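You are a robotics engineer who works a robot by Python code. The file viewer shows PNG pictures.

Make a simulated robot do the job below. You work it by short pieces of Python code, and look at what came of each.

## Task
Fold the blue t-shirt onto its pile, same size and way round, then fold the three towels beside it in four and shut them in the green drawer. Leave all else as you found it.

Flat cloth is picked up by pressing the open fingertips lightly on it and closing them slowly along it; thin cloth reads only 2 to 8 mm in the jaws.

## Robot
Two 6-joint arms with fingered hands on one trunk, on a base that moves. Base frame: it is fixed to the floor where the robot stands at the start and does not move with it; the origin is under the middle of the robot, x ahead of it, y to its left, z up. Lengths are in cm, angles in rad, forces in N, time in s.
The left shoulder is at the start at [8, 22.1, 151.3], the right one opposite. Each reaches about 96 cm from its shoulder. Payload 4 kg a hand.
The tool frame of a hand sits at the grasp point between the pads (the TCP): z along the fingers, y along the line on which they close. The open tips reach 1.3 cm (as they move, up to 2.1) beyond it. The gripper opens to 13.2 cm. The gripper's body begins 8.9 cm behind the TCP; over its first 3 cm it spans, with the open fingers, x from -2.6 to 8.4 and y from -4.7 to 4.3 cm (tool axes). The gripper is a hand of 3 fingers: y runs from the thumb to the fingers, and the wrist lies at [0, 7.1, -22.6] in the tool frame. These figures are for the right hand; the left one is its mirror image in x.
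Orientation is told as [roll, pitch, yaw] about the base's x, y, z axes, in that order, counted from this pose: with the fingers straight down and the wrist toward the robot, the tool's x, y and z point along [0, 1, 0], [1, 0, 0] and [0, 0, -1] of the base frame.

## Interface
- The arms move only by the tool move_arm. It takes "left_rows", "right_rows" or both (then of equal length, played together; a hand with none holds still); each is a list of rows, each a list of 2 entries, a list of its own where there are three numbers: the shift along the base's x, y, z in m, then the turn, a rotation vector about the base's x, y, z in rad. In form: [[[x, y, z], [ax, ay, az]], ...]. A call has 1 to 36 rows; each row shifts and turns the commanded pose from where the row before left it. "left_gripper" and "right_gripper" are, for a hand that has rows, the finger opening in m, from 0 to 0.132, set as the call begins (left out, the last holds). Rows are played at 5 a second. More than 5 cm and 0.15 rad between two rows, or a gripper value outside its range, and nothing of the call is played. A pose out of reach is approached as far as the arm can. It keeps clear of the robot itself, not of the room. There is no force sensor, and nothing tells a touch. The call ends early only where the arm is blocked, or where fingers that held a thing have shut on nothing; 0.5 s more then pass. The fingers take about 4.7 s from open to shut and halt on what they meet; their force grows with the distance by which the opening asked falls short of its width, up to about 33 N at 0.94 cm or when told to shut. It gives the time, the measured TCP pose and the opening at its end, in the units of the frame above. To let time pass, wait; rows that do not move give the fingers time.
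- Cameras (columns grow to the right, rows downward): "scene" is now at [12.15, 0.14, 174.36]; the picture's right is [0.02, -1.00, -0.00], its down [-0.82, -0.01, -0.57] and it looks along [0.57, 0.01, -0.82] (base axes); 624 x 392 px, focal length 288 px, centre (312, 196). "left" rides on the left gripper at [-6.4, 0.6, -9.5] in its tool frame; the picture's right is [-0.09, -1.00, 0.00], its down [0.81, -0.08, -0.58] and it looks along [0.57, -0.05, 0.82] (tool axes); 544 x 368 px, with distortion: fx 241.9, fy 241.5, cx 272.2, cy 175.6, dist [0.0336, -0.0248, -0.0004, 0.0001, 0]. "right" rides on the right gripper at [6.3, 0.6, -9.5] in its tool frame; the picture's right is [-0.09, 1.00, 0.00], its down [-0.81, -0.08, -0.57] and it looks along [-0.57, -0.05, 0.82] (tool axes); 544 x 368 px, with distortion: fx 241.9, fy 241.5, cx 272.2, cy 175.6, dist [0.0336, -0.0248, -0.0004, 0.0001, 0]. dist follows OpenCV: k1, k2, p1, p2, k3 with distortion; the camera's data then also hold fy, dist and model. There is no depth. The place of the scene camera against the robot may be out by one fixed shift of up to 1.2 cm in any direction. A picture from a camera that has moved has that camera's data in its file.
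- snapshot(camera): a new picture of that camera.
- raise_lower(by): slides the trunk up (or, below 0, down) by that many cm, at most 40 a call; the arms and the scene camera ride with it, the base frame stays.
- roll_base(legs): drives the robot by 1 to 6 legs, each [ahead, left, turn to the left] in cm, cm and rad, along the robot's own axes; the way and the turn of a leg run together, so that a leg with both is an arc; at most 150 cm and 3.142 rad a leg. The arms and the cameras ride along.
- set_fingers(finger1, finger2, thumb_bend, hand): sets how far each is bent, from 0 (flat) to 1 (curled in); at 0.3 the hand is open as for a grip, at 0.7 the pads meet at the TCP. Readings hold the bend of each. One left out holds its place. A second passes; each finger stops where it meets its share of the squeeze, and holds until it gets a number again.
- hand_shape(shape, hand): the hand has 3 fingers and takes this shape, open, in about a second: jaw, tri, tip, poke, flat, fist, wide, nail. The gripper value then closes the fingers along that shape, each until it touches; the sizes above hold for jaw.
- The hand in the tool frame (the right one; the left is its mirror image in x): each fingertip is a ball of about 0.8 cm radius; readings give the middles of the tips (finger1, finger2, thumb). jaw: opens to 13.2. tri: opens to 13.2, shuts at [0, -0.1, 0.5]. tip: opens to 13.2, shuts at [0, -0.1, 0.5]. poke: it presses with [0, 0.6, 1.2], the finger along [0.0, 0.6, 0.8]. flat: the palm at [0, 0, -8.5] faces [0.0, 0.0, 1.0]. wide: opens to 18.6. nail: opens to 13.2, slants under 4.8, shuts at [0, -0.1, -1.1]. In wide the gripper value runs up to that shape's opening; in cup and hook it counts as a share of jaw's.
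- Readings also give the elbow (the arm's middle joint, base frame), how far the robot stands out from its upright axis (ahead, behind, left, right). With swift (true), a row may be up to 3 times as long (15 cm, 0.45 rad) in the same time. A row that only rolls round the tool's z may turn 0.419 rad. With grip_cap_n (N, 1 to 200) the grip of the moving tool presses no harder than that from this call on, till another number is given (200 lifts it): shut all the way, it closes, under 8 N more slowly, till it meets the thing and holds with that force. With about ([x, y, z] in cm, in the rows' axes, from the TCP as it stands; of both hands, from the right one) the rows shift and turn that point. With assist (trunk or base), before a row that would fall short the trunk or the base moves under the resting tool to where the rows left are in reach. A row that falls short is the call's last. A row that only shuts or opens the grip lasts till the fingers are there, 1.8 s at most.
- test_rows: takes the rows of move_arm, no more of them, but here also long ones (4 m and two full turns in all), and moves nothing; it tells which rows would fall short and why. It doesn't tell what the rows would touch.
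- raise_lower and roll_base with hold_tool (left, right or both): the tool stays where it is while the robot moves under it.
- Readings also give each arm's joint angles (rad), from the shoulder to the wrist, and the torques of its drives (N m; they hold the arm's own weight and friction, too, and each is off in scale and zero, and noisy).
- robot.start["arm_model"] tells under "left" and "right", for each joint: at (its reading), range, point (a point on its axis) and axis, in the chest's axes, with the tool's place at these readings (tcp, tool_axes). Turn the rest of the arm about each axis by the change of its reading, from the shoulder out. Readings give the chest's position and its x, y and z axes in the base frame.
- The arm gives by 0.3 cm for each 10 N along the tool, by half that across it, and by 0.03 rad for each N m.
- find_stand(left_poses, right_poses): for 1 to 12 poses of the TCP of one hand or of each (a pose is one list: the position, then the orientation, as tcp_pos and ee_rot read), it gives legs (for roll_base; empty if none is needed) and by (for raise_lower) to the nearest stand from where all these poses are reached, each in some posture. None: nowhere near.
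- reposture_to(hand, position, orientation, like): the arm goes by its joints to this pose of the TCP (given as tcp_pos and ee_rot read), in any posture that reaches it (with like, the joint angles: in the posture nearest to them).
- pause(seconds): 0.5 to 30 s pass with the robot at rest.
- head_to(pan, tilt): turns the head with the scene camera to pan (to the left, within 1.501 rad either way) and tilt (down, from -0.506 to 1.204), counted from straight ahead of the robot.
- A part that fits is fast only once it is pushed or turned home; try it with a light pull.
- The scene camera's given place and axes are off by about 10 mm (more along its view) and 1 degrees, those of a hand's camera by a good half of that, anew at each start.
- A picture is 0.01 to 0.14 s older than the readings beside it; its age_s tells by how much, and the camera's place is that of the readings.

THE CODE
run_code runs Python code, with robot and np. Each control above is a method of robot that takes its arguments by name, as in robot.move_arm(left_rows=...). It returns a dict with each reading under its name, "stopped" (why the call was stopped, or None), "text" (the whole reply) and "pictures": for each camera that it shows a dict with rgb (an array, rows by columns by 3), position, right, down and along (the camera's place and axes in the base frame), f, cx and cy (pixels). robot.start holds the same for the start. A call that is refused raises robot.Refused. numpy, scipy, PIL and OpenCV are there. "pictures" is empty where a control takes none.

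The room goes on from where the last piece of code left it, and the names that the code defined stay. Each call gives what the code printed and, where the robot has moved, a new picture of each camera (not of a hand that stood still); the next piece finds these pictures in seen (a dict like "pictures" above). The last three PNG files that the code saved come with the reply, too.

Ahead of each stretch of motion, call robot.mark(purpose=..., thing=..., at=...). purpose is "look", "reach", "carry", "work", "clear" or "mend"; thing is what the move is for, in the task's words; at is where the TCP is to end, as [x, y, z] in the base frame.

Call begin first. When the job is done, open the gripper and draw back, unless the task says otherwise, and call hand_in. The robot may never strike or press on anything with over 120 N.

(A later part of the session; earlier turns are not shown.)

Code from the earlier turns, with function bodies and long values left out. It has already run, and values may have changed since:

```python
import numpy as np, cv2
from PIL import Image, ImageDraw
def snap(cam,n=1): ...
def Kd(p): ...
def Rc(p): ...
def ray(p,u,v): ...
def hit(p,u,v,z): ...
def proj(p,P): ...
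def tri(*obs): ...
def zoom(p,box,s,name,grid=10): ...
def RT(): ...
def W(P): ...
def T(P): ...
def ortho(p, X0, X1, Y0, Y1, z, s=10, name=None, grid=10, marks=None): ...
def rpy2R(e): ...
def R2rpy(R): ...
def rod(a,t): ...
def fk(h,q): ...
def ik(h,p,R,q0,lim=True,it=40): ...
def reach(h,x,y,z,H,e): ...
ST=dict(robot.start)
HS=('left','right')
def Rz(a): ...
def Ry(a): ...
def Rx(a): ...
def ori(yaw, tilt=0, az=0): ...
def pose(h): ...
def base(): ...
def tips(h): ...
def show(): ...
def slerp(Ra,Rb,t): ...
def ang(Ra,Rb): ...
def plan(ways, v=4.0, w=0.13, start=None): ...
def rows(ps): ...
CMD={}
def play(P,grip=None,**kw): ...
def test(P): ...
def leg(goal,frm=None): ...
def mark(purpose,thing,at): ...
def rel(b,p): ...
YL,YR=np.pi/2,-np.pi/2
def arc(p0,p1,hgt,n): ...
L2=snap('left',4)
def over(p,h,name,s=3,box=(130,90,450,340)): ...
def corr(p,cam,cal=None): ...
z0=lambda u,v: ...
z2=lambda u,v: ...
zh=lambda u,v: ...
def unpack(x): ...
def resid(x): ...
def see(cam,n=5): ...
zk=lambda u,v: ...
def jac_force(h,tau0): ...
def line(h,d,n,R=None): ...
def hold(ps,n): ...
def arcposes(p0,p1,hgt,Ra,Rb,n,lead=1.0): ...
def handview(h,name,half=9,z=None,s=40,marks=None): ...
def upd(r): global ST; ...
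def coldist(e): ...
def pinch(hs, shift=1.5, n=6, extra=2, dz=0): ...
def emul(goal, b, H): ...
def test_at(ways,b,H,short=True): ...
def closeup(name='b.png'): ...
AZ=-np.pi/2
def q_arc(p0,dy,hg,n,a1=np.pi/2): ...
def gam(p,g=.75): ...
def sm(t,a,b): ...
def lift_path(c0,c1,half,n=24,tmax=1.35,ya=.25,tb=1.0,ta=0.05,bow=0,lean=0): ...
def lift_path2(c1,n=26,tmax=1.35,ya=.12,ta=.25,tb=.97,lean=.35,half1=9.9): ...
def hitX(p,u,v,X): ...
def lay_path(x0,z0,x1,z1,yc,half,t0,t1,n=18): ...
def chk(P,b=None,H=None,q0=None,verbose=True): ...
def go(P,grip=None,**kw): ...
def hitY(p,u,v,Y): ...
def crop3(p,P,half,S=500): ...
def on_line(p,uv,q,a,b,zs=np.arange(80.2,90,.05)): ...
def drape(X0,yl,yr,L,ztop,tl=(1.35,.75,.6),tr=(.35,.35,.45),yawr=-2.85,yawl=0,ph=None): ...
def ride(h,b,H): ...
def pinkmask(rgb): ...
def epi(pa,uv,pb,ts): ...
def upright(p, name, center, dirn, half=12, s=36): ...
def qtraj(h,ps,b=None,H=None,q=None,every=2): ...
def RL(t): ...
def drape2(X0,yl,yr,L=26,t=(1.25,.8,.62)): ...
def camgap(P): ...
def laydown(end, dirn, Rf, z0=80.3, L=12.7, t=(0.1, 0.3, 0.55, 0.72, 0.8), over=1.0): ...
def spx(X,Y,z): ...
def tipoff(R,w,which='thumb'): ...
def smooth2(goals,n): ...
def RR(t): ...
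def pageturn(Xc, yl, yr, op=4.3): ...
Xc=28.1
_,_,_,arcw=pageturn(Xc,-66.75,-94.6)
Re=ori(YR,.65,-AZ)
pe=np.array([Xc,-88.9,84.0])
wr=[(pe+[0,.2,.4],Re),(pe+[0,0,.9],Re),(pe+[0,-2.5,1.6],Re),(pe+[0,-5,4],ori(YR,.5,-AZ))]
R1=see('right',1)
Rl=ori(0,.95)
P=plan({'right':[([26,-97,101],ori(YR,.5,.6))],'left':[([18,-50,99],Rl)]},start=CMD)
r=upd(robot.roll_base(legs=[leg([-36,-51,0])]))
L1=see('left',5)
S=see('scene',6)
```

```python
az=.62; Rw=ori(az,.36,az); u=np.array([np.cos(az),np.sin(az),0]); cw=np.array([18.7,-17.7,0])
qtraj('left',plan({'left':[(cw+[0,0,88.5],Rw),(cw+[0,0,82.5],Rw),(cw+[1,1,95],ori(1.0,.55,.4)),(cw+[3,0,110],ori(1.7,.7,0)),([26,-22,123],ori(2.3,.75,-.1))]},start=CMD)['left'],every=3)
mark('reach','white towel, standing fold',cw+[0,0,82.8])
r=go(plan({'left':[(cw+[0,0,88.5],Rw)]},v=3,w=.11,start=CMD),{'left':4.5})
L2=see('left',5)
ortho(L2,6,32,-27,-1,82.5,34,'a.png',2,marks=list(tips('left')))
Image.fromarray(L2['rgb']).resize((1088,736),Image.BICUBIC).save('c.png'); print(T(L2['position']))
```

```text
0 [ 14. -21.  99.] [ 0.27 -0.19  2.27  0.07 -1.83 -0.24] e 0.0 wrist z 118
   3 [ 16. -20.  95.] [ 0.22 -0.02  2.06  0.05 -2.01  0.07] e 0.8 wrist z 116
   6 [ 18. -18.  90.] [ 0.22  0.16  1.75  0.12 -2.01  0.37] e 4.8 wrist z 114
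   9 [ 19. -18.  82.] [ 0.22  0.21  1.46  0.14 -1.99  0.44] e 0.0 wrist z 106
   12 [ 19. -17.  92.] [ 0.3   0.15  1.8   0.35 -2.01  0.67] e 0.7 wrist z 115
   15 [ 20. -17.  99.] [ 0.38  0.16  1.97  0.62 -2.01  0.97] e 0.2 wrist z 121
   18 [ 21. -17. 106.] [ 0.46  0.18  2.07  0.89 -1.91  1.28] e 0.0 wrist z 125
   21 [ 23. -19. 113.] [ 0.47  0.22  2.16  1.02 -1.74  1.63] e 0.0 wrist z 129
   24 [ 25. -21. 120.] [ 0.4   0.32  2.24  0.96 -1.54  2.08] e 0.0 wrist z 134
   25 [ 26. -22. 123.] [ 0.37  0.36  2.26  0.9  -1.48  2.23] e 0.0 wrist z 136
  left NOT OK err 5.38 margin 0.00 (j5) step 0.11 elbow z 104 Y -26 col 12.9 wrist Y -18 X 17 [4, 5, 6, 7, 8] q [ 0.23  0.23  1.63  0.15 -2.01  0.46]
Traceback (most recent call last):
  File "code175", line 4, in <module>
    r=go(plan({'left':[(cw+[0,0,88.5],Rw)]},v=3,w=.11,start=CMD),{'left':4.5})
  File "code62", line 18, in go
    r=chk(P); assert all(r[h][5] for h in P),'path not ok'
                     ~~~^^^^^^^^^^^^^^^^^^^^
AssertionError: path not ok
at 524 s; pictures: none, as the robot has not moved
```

```python
H=151
st={'left':ride('left',base(),H)}
ws=[(cw+[0,0,88.5],ori(az,.42,az)),(cw+[0,0,82.5],Rw),(cw+[1,1,95],ori(1.0,.55,.4)),(cw+[3,0,110],ori(1.7,.7,0)),([26,-22,123],ori(2.3,.75,-.1))]
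rr=chk(plan({'left':ws},start=st),H=H); assert rr['left'][5]
r=upd(robot.raise_lower(by=9)); 
for h in HS: CMD[h]=pose(h)
r=go(plan({'left':ws[:1]},v=3.5,w=.11,start=CMD),{'left':4.5})
L2=see('left',5)
ortho(L2,6,32,-27,-1,82.5,34,'a.png',2,marks=list(tips('left')))
Image.fromarray(L2['rgb']).resize((1088,736),Image.BICUBIC).save('c.png'); print(T(L2['position']))
```

```text
left OK err 0.01 margin 0.12 (j5) step 0.17 elbow z 113 Y -25 col 12.9 wrist Y -11 X 17  q [ 0.37  0.17  2.18  0.93 -1.32  2.02]
  left OK err 0.00 margin 0.12 (j5) step 0.15 elbow z 113 Y -26 col 12.9 wrist Y -19 X 16  q [ 0.21  0.18  1.42  0.11 -1.85  0.43]
[ 20.12 -24.51  97.86]
at 529 s; pictures: scene, right, left, a.png, c.png
```

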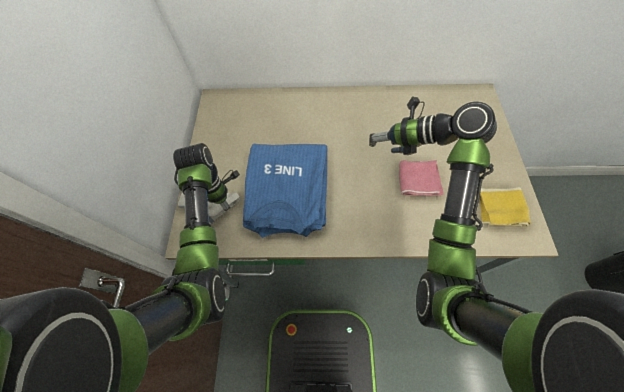

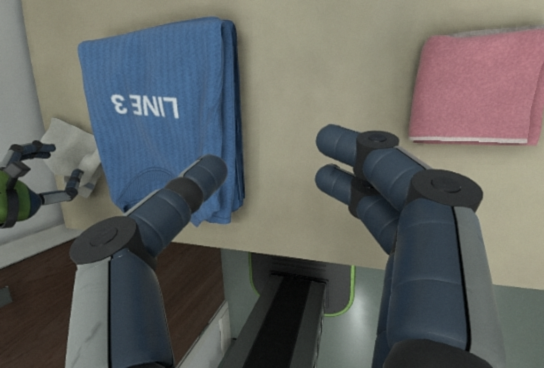

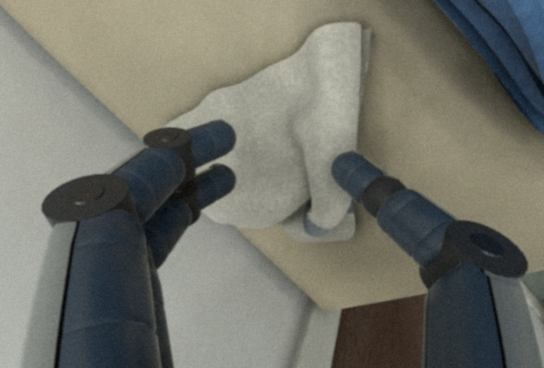

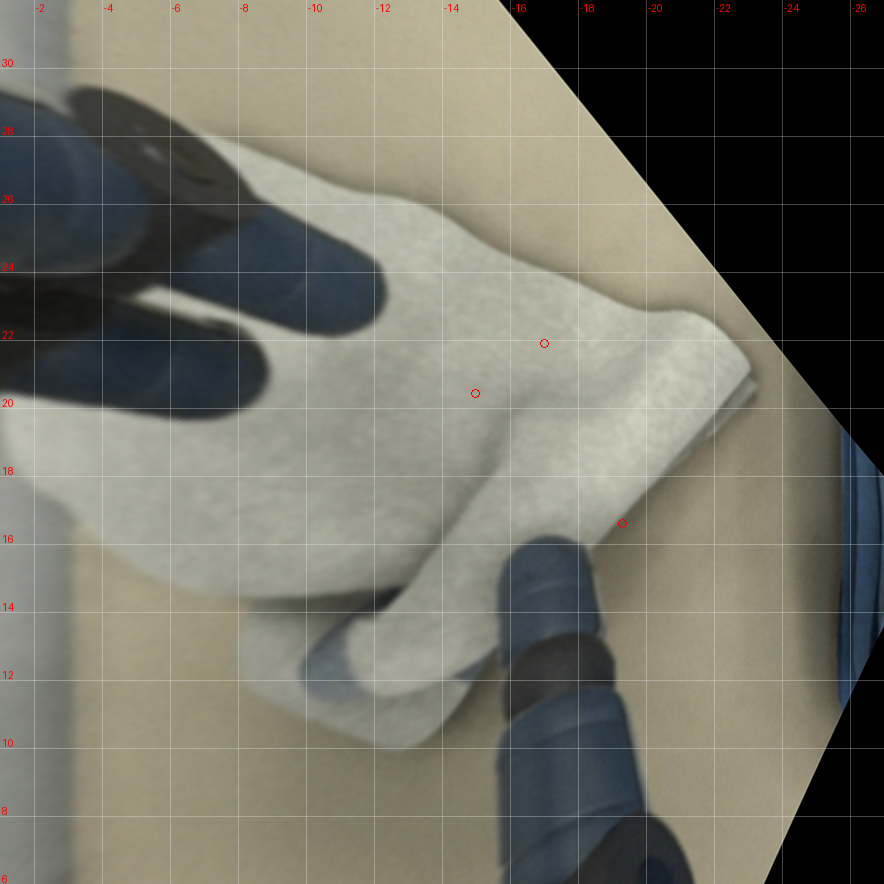

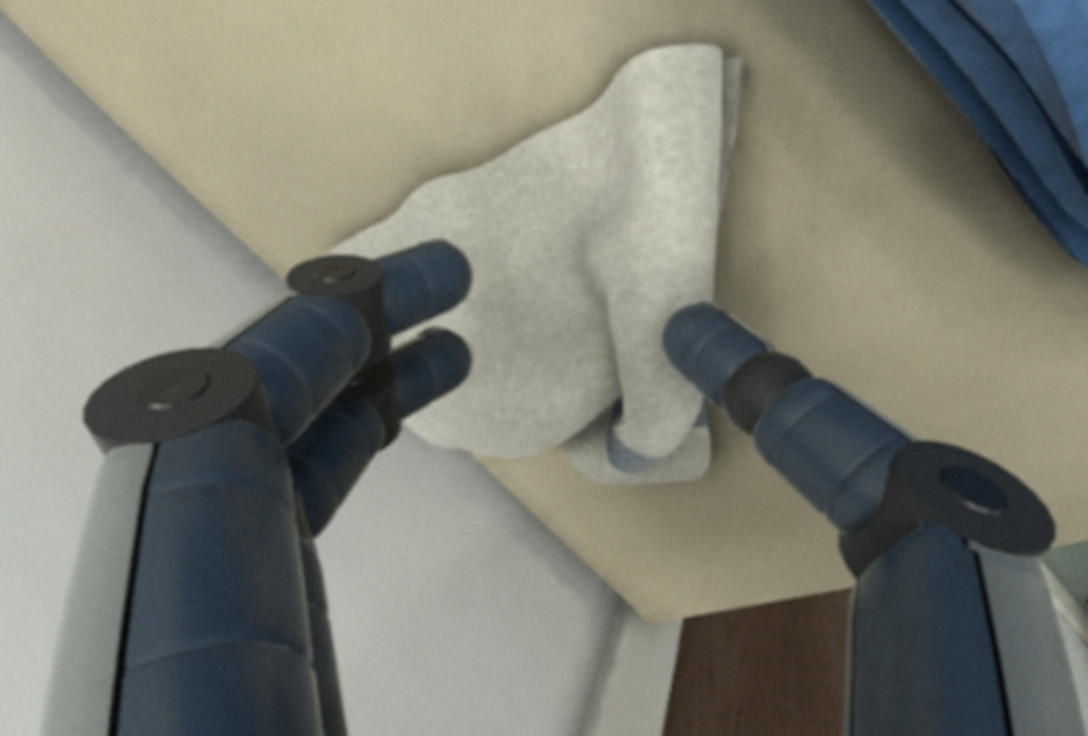

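```python
az=.7; Rw=ori(az,.2,az); th=np.array([16.3,-20.3,82.15]); c=th-tipoff(Rw,4.5); print(c)
P=plan({'left':[(c+[0,0,2.5],ori(az,.27,az)),(c,Rw)]},v=[1.5,.8],w=.06,start=CMD)
r=go(P); print(pose('left')[0],tips('left'))
La=see('left',1)
r=pinch(['left'],0.3,n=7,extra=2)
print(ST['left_width'],(tips('left')-pose('left')[0])@pose('left')[1])
pl=CMD['left'][0]
r=go(plan({'left':[(pl+[.5,.5,5.5],ori(.8,.4,.6))]},v=1.5,w=.07,start=CMD))
print(ST['left_width'],(tips('left')-pose('left')[0])@pose('left')[1])
Lb=see('left',1); R1=see('right',1)
Image.fromarray(np.hstack([La['rgb'],Lb['rgb']])).resize((1632,552),Image.BICUBIC).save('b.png')
zoom(R1,(0,100,130,230),7,'a.png')
```

```text
[ 18.6  -18.36  83.17]
  left OK err 0.02 margin 0.14 (j5) step 0.08 elbow z 115 Y -25 col 25.8 wrist Y -17 X 20  q [ 0.24  0.35  1.02  0.22 -1.82  0.46]
[ 18.72 -18.37  83.31] [[ 21.84 -17.35  83.44]
 [ 20.21 -15.45  83.46]
 [ 16.46 -20.32  82.35]]
0.0 [[-1.25  0.47  0.49]
 [ 1.3   0.59  0.65]
 [ 0.06 -1.01  0.45]]
  left OK err 0.01 margin 0.17 (j5) step 0.12 elbow z 115 Y -25 col 25.7 wrist Y -17 X 20  q [ 0.24  0.18  1.43  0.23 -1.82  0.57]
0.0 [[-1.25  0.47  0.49]
 [ 1.3   0.59  0.65]
 [ 0.01 -0.96  0.41]]
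at 536 s; pictures: scene, left, b.png, a.png
```

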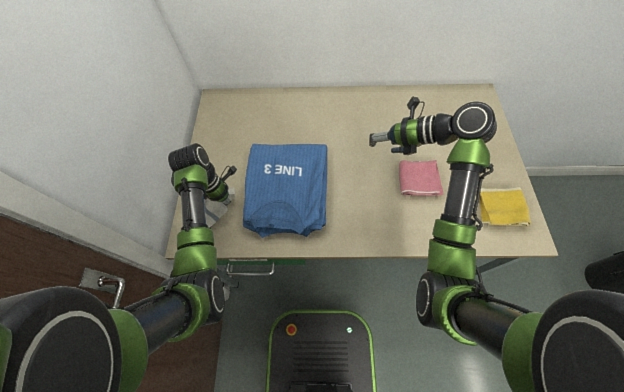

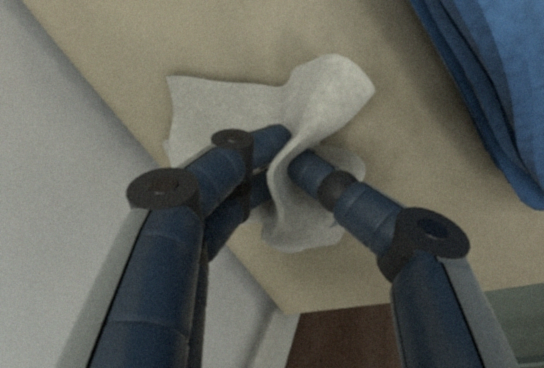

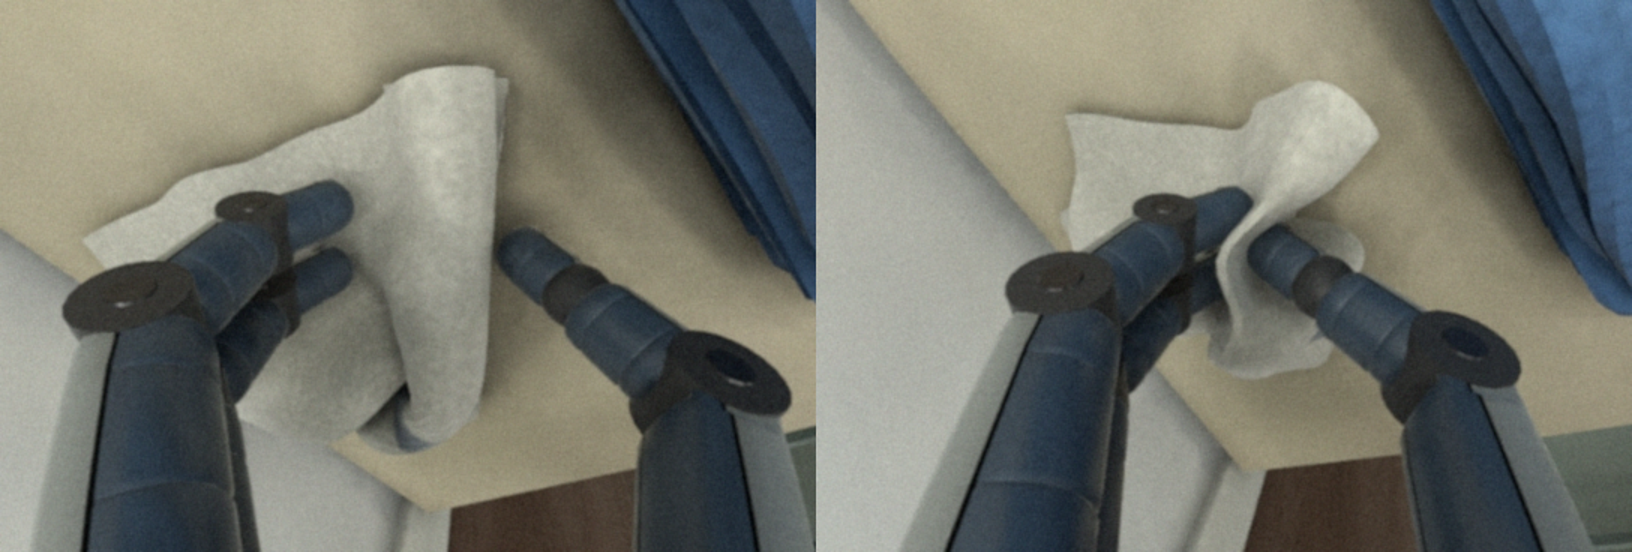

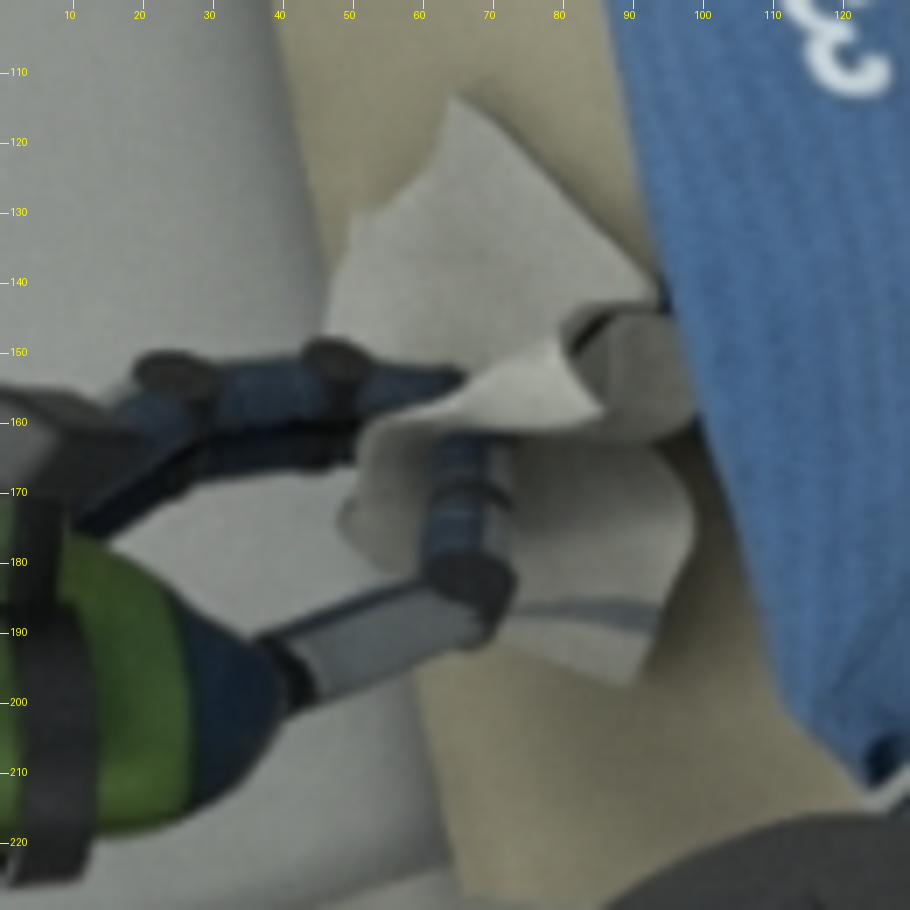

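```python
b=base()
wl=[([20,-15.5,97],ori(1.1,.55,.35)),([22,-15,110],ori(1.7,.65,0)),([25,-19,121],ori(2.2,.68,-.15)),([27,-31,124],ori(2.3,.62,-.25)),([b[0]+63,b[1]+6,124],ori(2.3,.6,-.3))]
Ra=ori(YR+.6,np.pi/2+.1,.6); pr,Rr=CMD['right']; pa=np.array([b[0]+50,b[1]-10,102])
wr=[(pr+(pa-pr)*s,slerp(Rr,Ra,s)) for s in (.1,.3,.55,.8,1)]
P=plan({'left':wl,'right':wr},v=[2.6,2.8,2.6,2.4,2.0],start=CMD); print(camgap(P).min(),len(P['left']))
mark('carry','white towel',[13,-68,124])
r=go(P,{'right':6})
print((tips('left')-pose('left')[0])@pose('left')[1])
S=see('scene',1); zoom(S,(220,50,400,230),5,'a.png')
```

```text
34.9 29
  left OK err 0.00 margin 0.18 (j5) step 0.13 elbow z 114 Y -24 col 23.3 wrist Y -8 X 16  q [-0.18  0.29  2.13  0.47 -1.24  2.5 ]
  right OK err 0.02 margin 0.29 (j5) step 0.10 elbow z 113 Y -72 col 11.9 wrist Y -79 X 13  q [ 0.23 -0.19  1.46  1.66 -1.55 -0.37]
[[-1.16  0.42  0.58]
 [ 1.3   0.59  0.65]
 [-0.05 -0.81  0.35]]
at 544 s; pictures: scene, right, left, a.png
```

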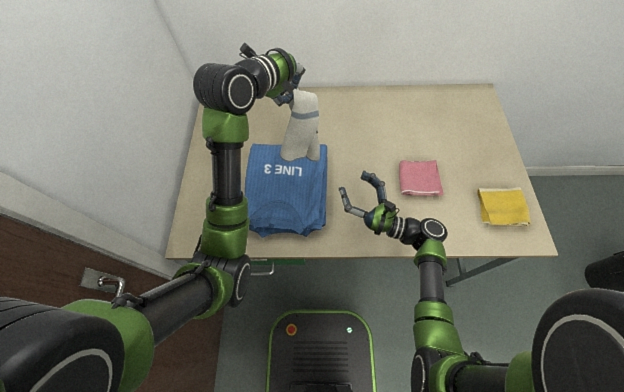

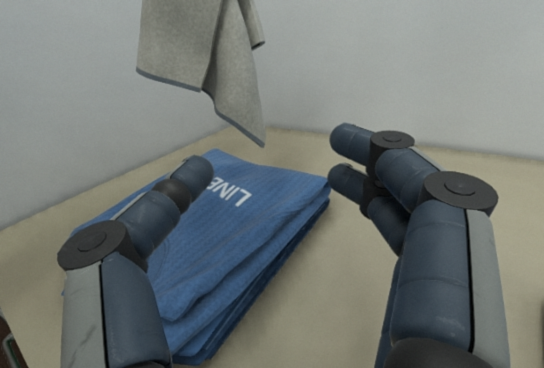

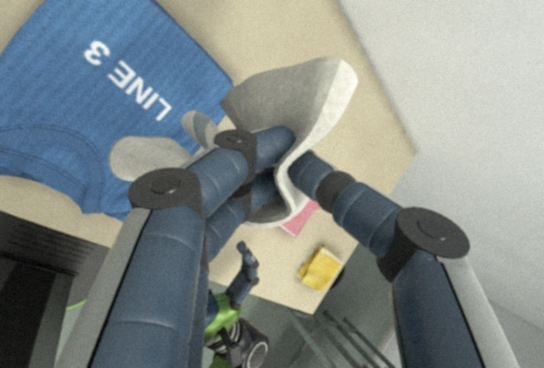

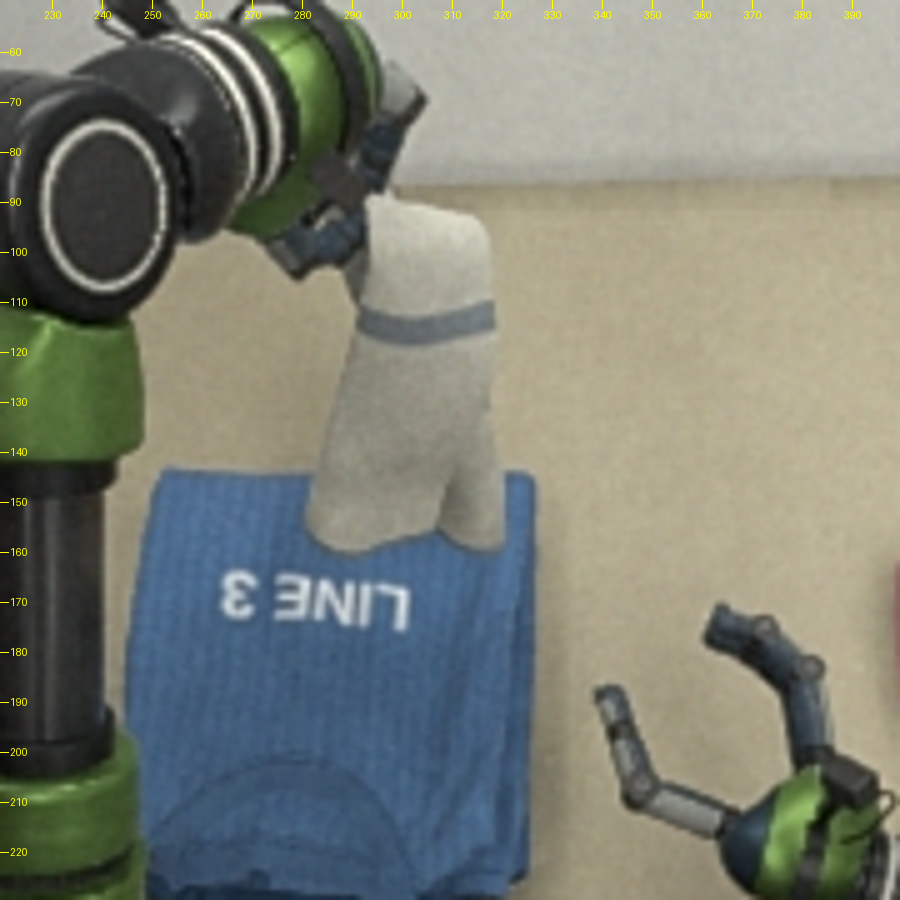

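```python
r=upd(robot.roll_base(legs=[leg([-49,-74,0])])); print(r['stopped'])
r=upd(robot.pause(seconds=4))
for h in HS: CMD[h]=pose(h)
show()
S=see('scene',1); R1=see('right',1)
zoom(S,(265,80,345,180),10,'a.png'); zoom(R1,(120,0,300,170),6,'b.png')
```

```text
None
left [ 14.03 -68.01 124.13] rpy [-0.34  0.5   2.22] w 0.0 q [-0.18  0.29  2.13  0.47 -1.25  2.51]
right [  0.91 -84.1  102.07] rpy [ 1.68  0.   -0.97] w 5.95 q [ 0.21 -0.19  1.46  1.66 -1.55 -0.37]
base [-49.33 -74.4   -0.  ] H 151.0 t 553.1
at 555 s; pictures: scene, right, left, a.png, b.png
```

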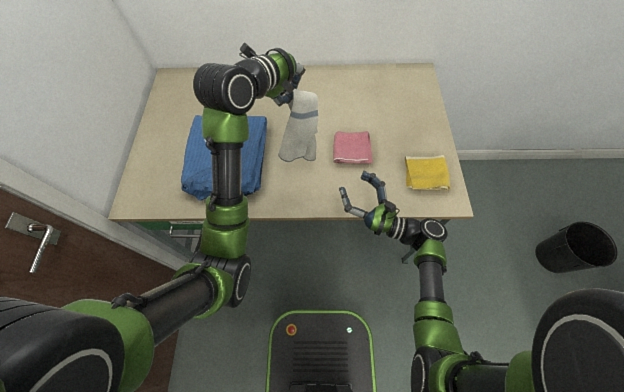

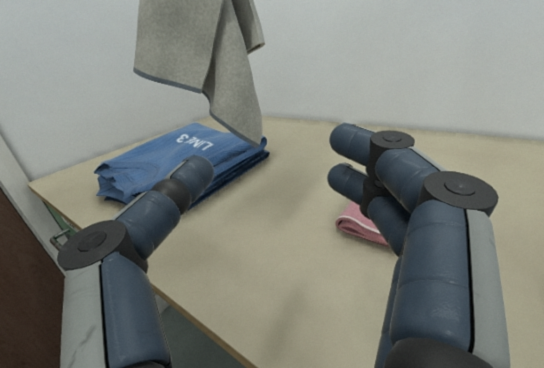

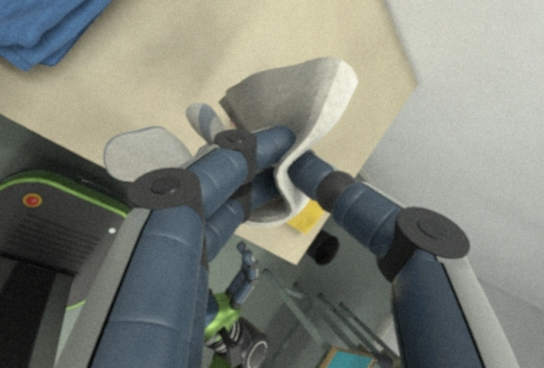

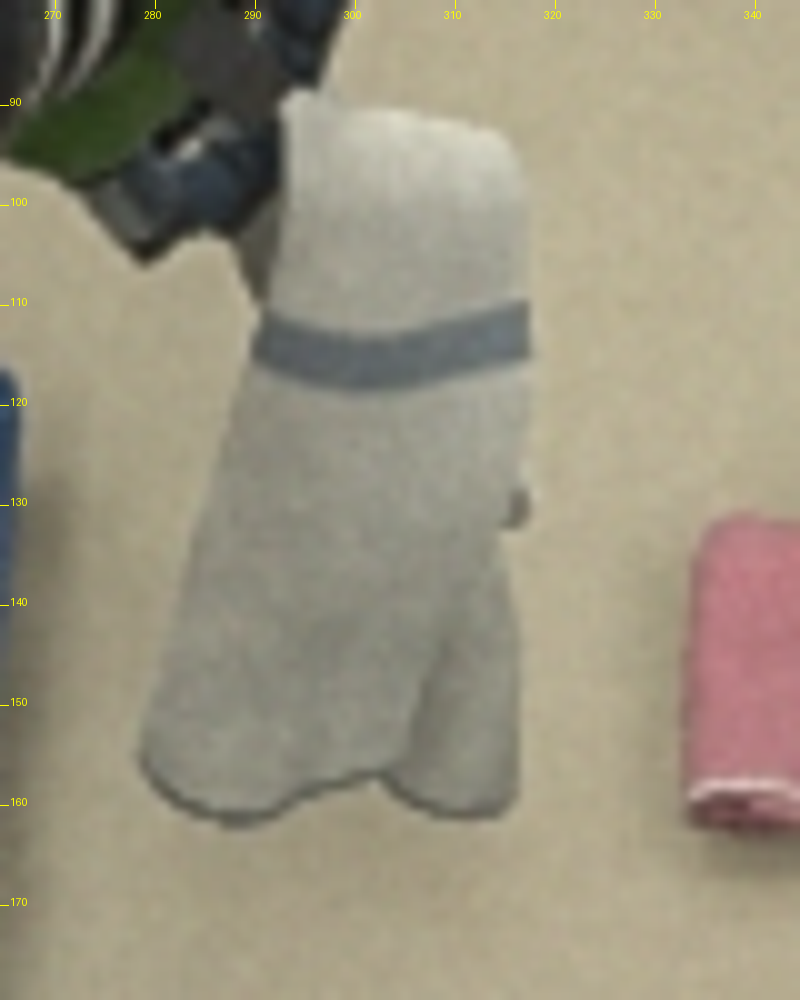

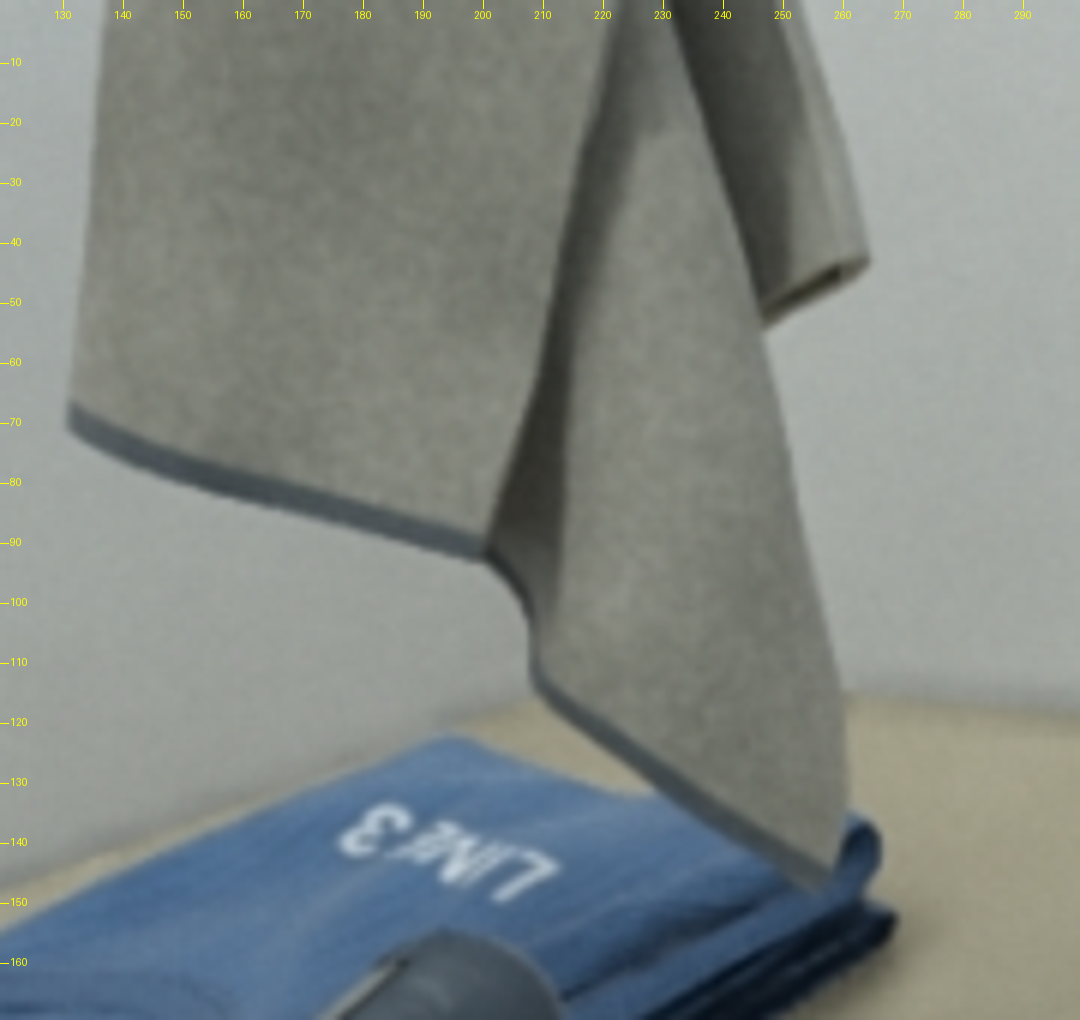

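```python
for uv in ((257,148),(209,113),(232,132),(260,120),(201,91),(131,69)):
    print(uv); epi(R1,uv,S,(24,26,28,30,32))
print(T(R1['position']))
```

```text
(257, 148)
    24 [  9.37 -76.2   98.76] [324.3 164.6]
    26 [ 10.78 -74.99  98.  ] [320.2 162.1]
    28 [ 12.18 -73.78  97.25] [316.3 159.6]
    30 [ 13.59 -72.58  96.5 ] [312.4 157.2]
    32 [ 14.99 -71.37  95.74] [308.7 154.9]
(209, 113)
    24 [  7.43 -72.65 102.49] [312.2 163.6]
    26 [  8.67 -71.15 102.04] [307.1 160.8]
    28 [  9.91 -69.64 101.6 ] [302.1 158.1]
    30 [ 11.15 -68.14 101.15] [297.1 155.5]
    32 [ 12.4  -66.64 100.71] [292.4 152.9]
(232, 132)
    24 [  8.36 -74.21 100.51] [317.6 164.4]
    26 [  9.68 -72.83  99.9 ] [313.  161.8]
    28 [ 11.01 -71.46  99.3 ] [308.5 159.3]
    30 [ 12.33 -70.09  98.69] [304.1 156.8]
    32 [ 13.65 -68.71  98.08] [299.9 154.4]
(260, 120)
    24 [ 10.44 -76.14 101.24] [324.1 157. ]
    26 [ 11.94 -74.93 100.69] [320.  153.9]
    28 [ 13.43 -73.72 100.15] [315.9 150.9]
    30 [ 14.92 -72.51  99.6 ] [312.  147.9]
    32 [ 16.42 -71.3   99.05] [308.1 145.1]
(201, 91)
    24 [  7.46 -72.21 104.43] [310.5 159.8]
    26 [  8.7  -70.67 104.14] [305.1 156.7]
    28 [  9.95 -69.13 103.86] [299.8 153.7]
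    30 [ 11.19 -67.59 103.58] [294.7 150.7]
    32 [ 12.44 -66.05 103.3 ] [289.6 147.8]
(131, 69)
    24 [  3.46 -69.35 106.82] [299.5 167.6]
    26 [  4.37 -67.57 106.74] [293.  164.9]
    28 [  5.28 -65.79 106.66] [286.6 162.3]
    30 [  6.2  -64.01 106.58] [280.2 159.7]
    32 [  7.11 -62.24 106.49] [274.  157.1]
[ -7.49 -90.68 107.81]
at 555 s; pictures: none, as the robot has not moved
```

```python
Rprev=R1
up,az=.3,.25
Ra=ori(YR+az,np.pi/2+up,az); d=Ra[:,2]; g=np.array([12.1,-72.85,99.65]); c=g-.5*d
qtraj('right',plan({'right':[(c-d*9,Ra),(c,Ra),([16,-79,109],ori(-.3,1.6,.5)),([22,-81,123],ori(.1,1.5,.1))]},start=CMD)['right'],every=3)
mark('reach','white towel, lowest corner',c)
r=go(plan({'right':[(c-d*9,Ra)]},v=2.5,w=.09,start=CMD))
R1=see('right',1); S=see('scene',1)
Image.fromarray(R1['rgb']).resize((1088,736),Image.BICUBIC).save('c.png')
zoom(S,(265,80,345,180),10,'a.png')
```

```text
0 [  1. -84. 102.] [ 0.22 -0.18  1.45  1.66 -1.55 -0.37] e 0.0 wrist z 100
   3 [  3. -77.  98.] [-0.2  -0.13  1.16  2.16 -1.09 -0.92] e 0.0 wrist z 93
   6 [  9. -74.  99.] [-0.33  0.07  0.92  2.39 -1.01 -1.14] e 0.0 wrist z 92
   9 [ 13. -75. 102.] [-0.22  0.05  1.16  1.94 -0.88 -0.84] e 0.0 wrist z 98
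   12 [ 15. -77. 106.] [-0.1   0.02  1.47  1.32 -0.95 -0.44] e 0.0 wrist z 107
   15 [ 17. -79. 111.] [-0.08  0.05  1.71  0.83 -1.09 -0.17] e 0.0 wrist z 117
   18 [ 19. -80. 117.] [-0.19  0.12  1.88  0.31 -1.2   0.1 ] e 0.0 wrist z 125
   21 [ 22. -81. 123.] [-0.31  0.25  1.91 -0.15 -1.37  0.18] e 0.0 wrist z 132
  right OK err 0.02 margin 0.44 (j4) step 0.21 elbow z 113 Y -96 col 13.3 wrist Y -87 X -14  q [-0.35 -0.05  0.99  2.42 -1.04 -1.19]
at 559 s; pictures: scene, right, c.png, a.png
```

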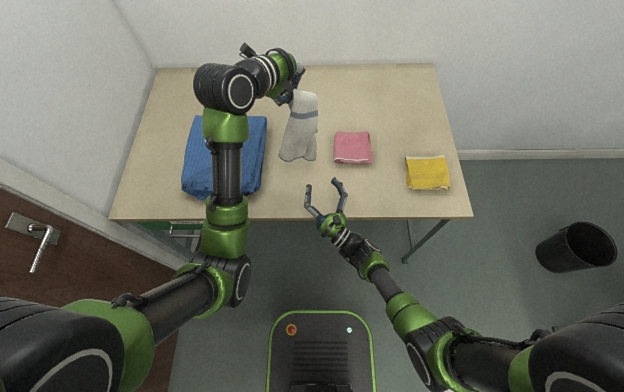

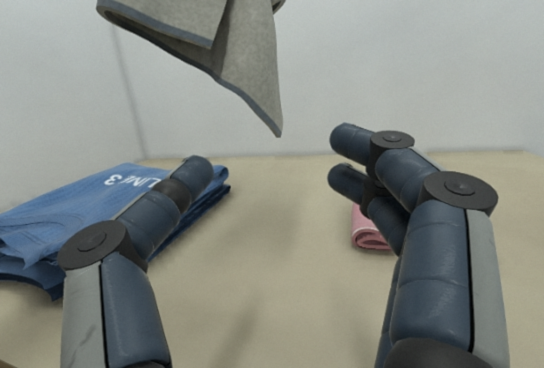

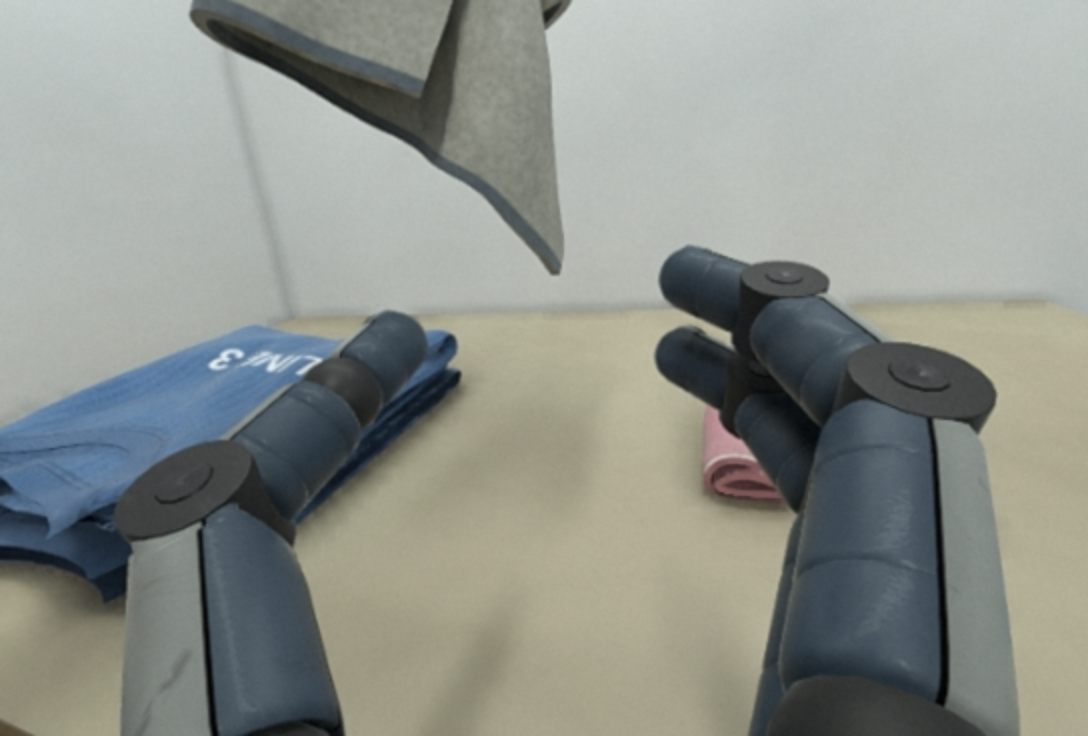

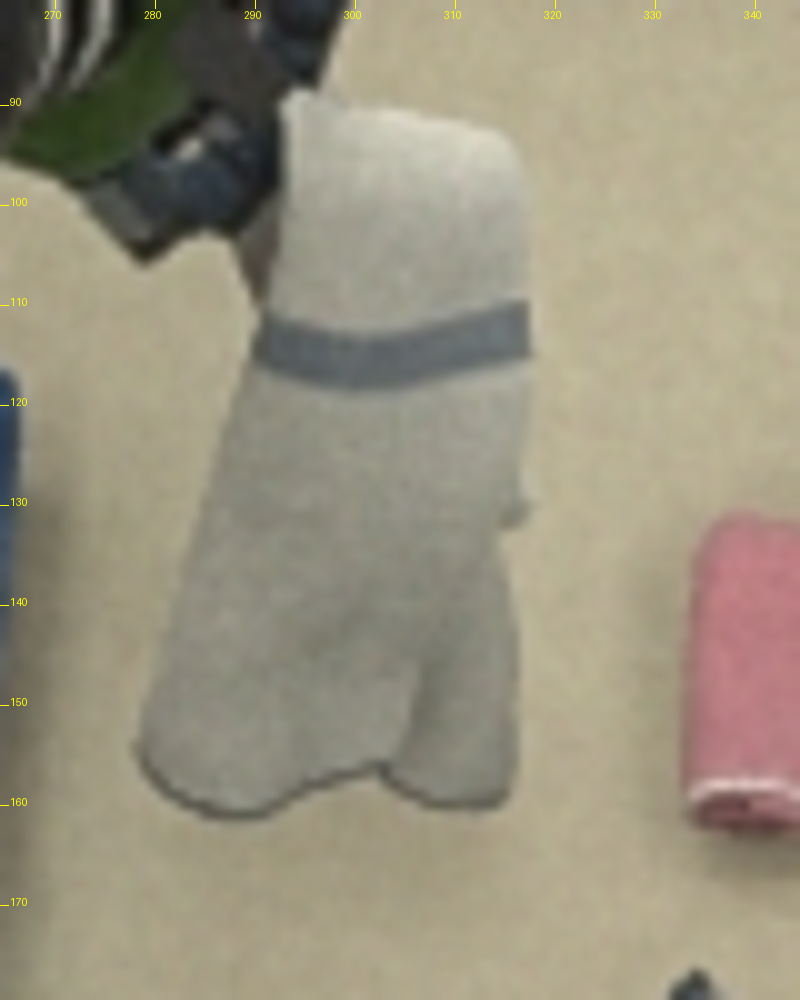

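```python
X_,e=tri((Rprev,257,148),(R1,278,137)); tipc=T(X_); print('tip',tipc,e)
X_,e=tri((Rprev,201,91),(R1,210,48)); print('other hem corner',T(X_),e)
for uv in ((232,132),(260,120),(256,95)):
    print(uv); epi(Rprev,uv,R1,(25,26,27,28,29,30))
```

```text
tip [ 12.85 -73.18  96.94] [0.06, 0.06]
other hem corner [  9.5  -69.68 103.96] [0.0, 0.0]
(232, 132)
    25 [  9.02 -73.52 100.21] [265.9 100. ]
    26 [  9.68 -72.83  99.9 ] [259.9 104.9]
    27 [ 10.34 -72.15  99.6 ] [254.5 109.3]
    28 [ 11.01 -71.46  99.3 ] [249.6 113.3]
    29 [ 11.67 -70.77  98.99] [245.1 116.9]
    30 [ 12.33 -70.09  98.69] [240.9 120.3]
(260, 120)
    25 [ 11.19 -75.54 100.97] [299.6  85.5]
    26 [ 11.94 -74.93 100.69] [293.5  90.3]
    27 [ 12.68 -74.33 100.42] [288.1  94.6]
    28 [ 13.43 -73.72 100.15] [283.1  98.5]
    29 [ 14.18 -73.11  99.87] [278.6 102.1]
    30 [ 14.92 -72.51  99.6 ] [274.4 105.4]
(256, 95)
    25 [ 11.56 -75.13 103.3 ] [293.   51.6]
    26 [ 12.32 -74.5  103.12] [286.9  56.9]
    27 [ 13.08 -73.88 102.94] [281.4  61.7]
    28 [ 13.84 -73.26 102.76] [276.5  66. ]
    29 [ 14.6  -72.64 102.58] [271.9  69.9]
    30 [ 15.37 -72.01 102.4 ] [267.7  73.5]
at 559 s; pictures: none, as the robot has not moved
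```

```python
g=np.array([12.4,-72.8,99.6]); c=g-.5*d
r=go(plan({'right':[(c-d*3.5+[0,.7,0],Ra),(c,Ra)]},v=[2,1],start=CMD),{'right':4})
R1=see('right',1)
r=play({'right':hold([CMD['right']],8)},{'right':0})
print(ST['right_width'],(tips('right')-pose('right')[0])@pose('right')[1])
R2=see('right',1)
Image.fromarray(np.hstack([R1['rgb'],R2['rgb']])).resize((1632,552),Image.BICUBIC).save('b.png')
```

```text
right OK err 0.01 margin 0.44 (j4) step 0.05 elbow z 113 Y -94 col 17.0 wrist Y -85 X -7  q [-0.32  0.15  0.84  2.38 -1.01 -1.13]
0.0 [[ 1.26  0.49  0.69]
 [-1.18  0.37  0.63]
 [-0.04 -0.63  0.54]]
at 565 s; pictures: scene, right, b.png
```

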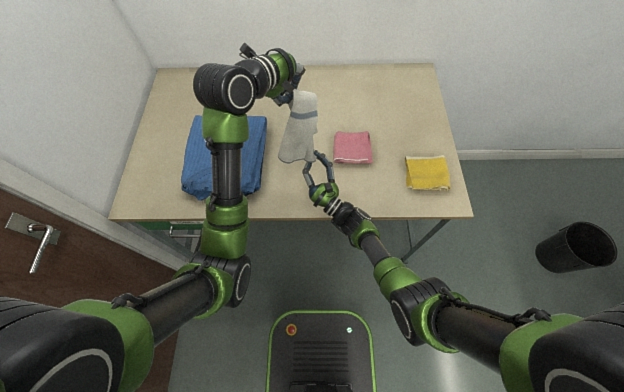

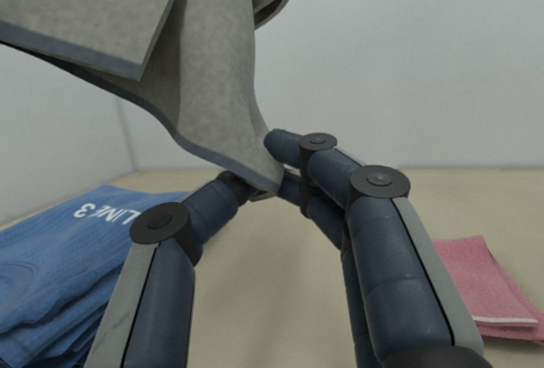

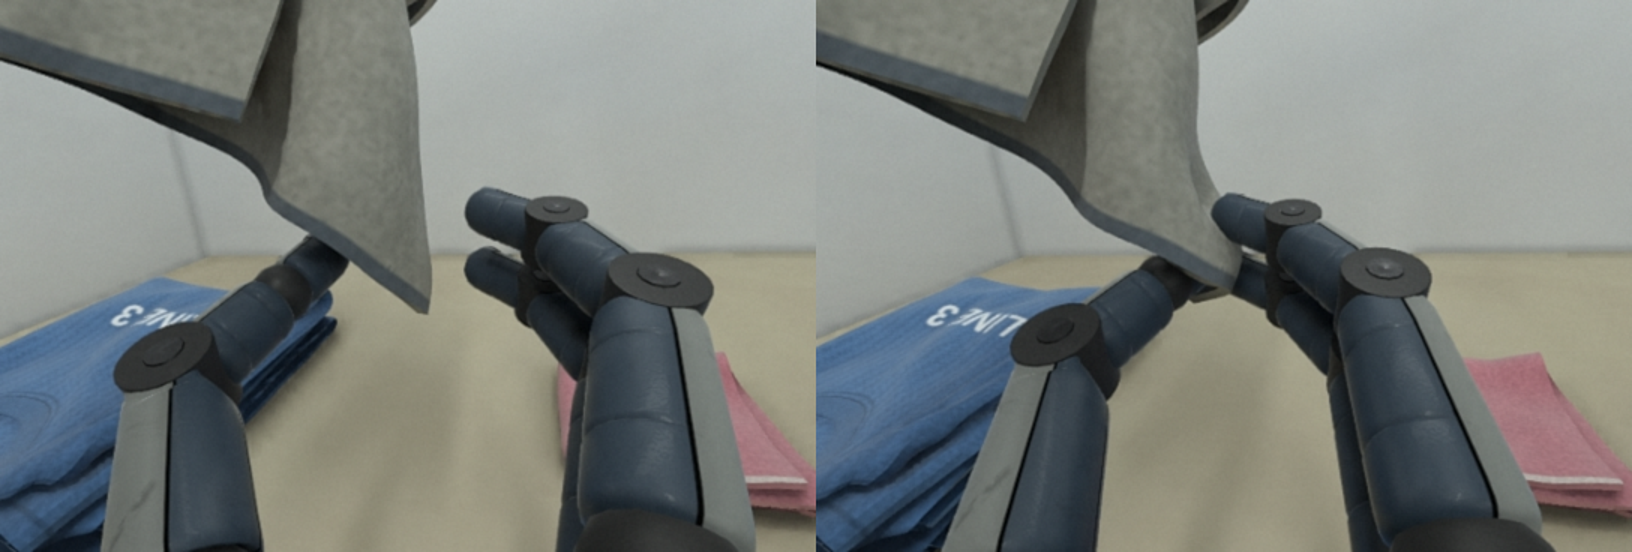

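```python
wr=[([16,-79,108.5],ori(-.3,1.6,.5)),([19.5,-81,117.5],ori(.2,1.52,.4)),([21.4,-79,124],ori(.45,1.5,.45))]
wl=[([16,-62.5,122],ori(2.25,.65,-.35)),([18,-61.5,112.5],ori(2.15,.7,-.4)),([19,-66,106],ori(2.0,.8,-.5))]
P=plan({'left':wl,'right':wr},v=3,start=CMD)
print([round(float(np.linalg.norm(a[0]-b[0])),0) for a,b in zip(P['left'],P['right'])],camgap(P).min())
mark('work','white towel, hang it from its corner',wr[-1][0])
r=go(P)
print((tips('right')-pose('right')[0])@pose('right')[1])
pl,Rl=CMD['left']
Rb=ori(YL-.85,np.pi/2-.05,-.85)
wl=[(pl+[0,-1,-.8],Rl),([14,-64,103],slerp(Rl,Rb,.4)),([8,-66,101],Rb)]
mark('clear','white towel, left hand lets go',wl[-1][0])
r=go(plan({'left':wl},v=[.3,2.5,2.5],start=CMD),{'left':5})
r=upd(robot.pause(seconds=3))
L1=see('left',1); S=see('scene',1); R1=see('right',1)
zoom(S,(280,50,380,180),7,'a.png')
Image.fromarray(L1['rgb']).resize((1088,736),Image.BICUBIC).save('c.png')
Image.fromarray(R1['rgb']).resize((1088,736),Image.BICUBIC).save('b.png')
```

```text
[25.0, 24.0, 23.0, 22.0, 22.0, 21.0, 21.0, 21.0, 20.0, 19.0, 18.0, 19.0, 20.0, 20.0, 21.0, 22.0] 19.0
  left OK err 0.02 margin 0.45 (j3) step 0.14 elbow z 115 Y -52 col 24.9 wrist Y -50 X 3  q [-0.01  0.18  1.58  1.22 -0.96  1.48]
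  right OK err 0.01 margin 0.49 (j4) step 0.22 elbow z 114 Y -94 col 19.6 wrist Y -85 X 1  q [-0.18  0.27  1.92  0.19 -1.41 -0.22]
[[ 1.26  0.49  0.69]
 [-1.2   0.41  0.5 ]
 [-0.   -0.46  0.43]]
  left OK err 0.01 margin 0.28 (j5) step 0.17 elbow z 114 Y -51 col 21.4 wrist Y -44 X 3  q [ 0.2   0.12  1.19  1.49 -1.73 -0.23]
at 580 s; pictures: scene, right, left, a.png, c.png, b.png
```

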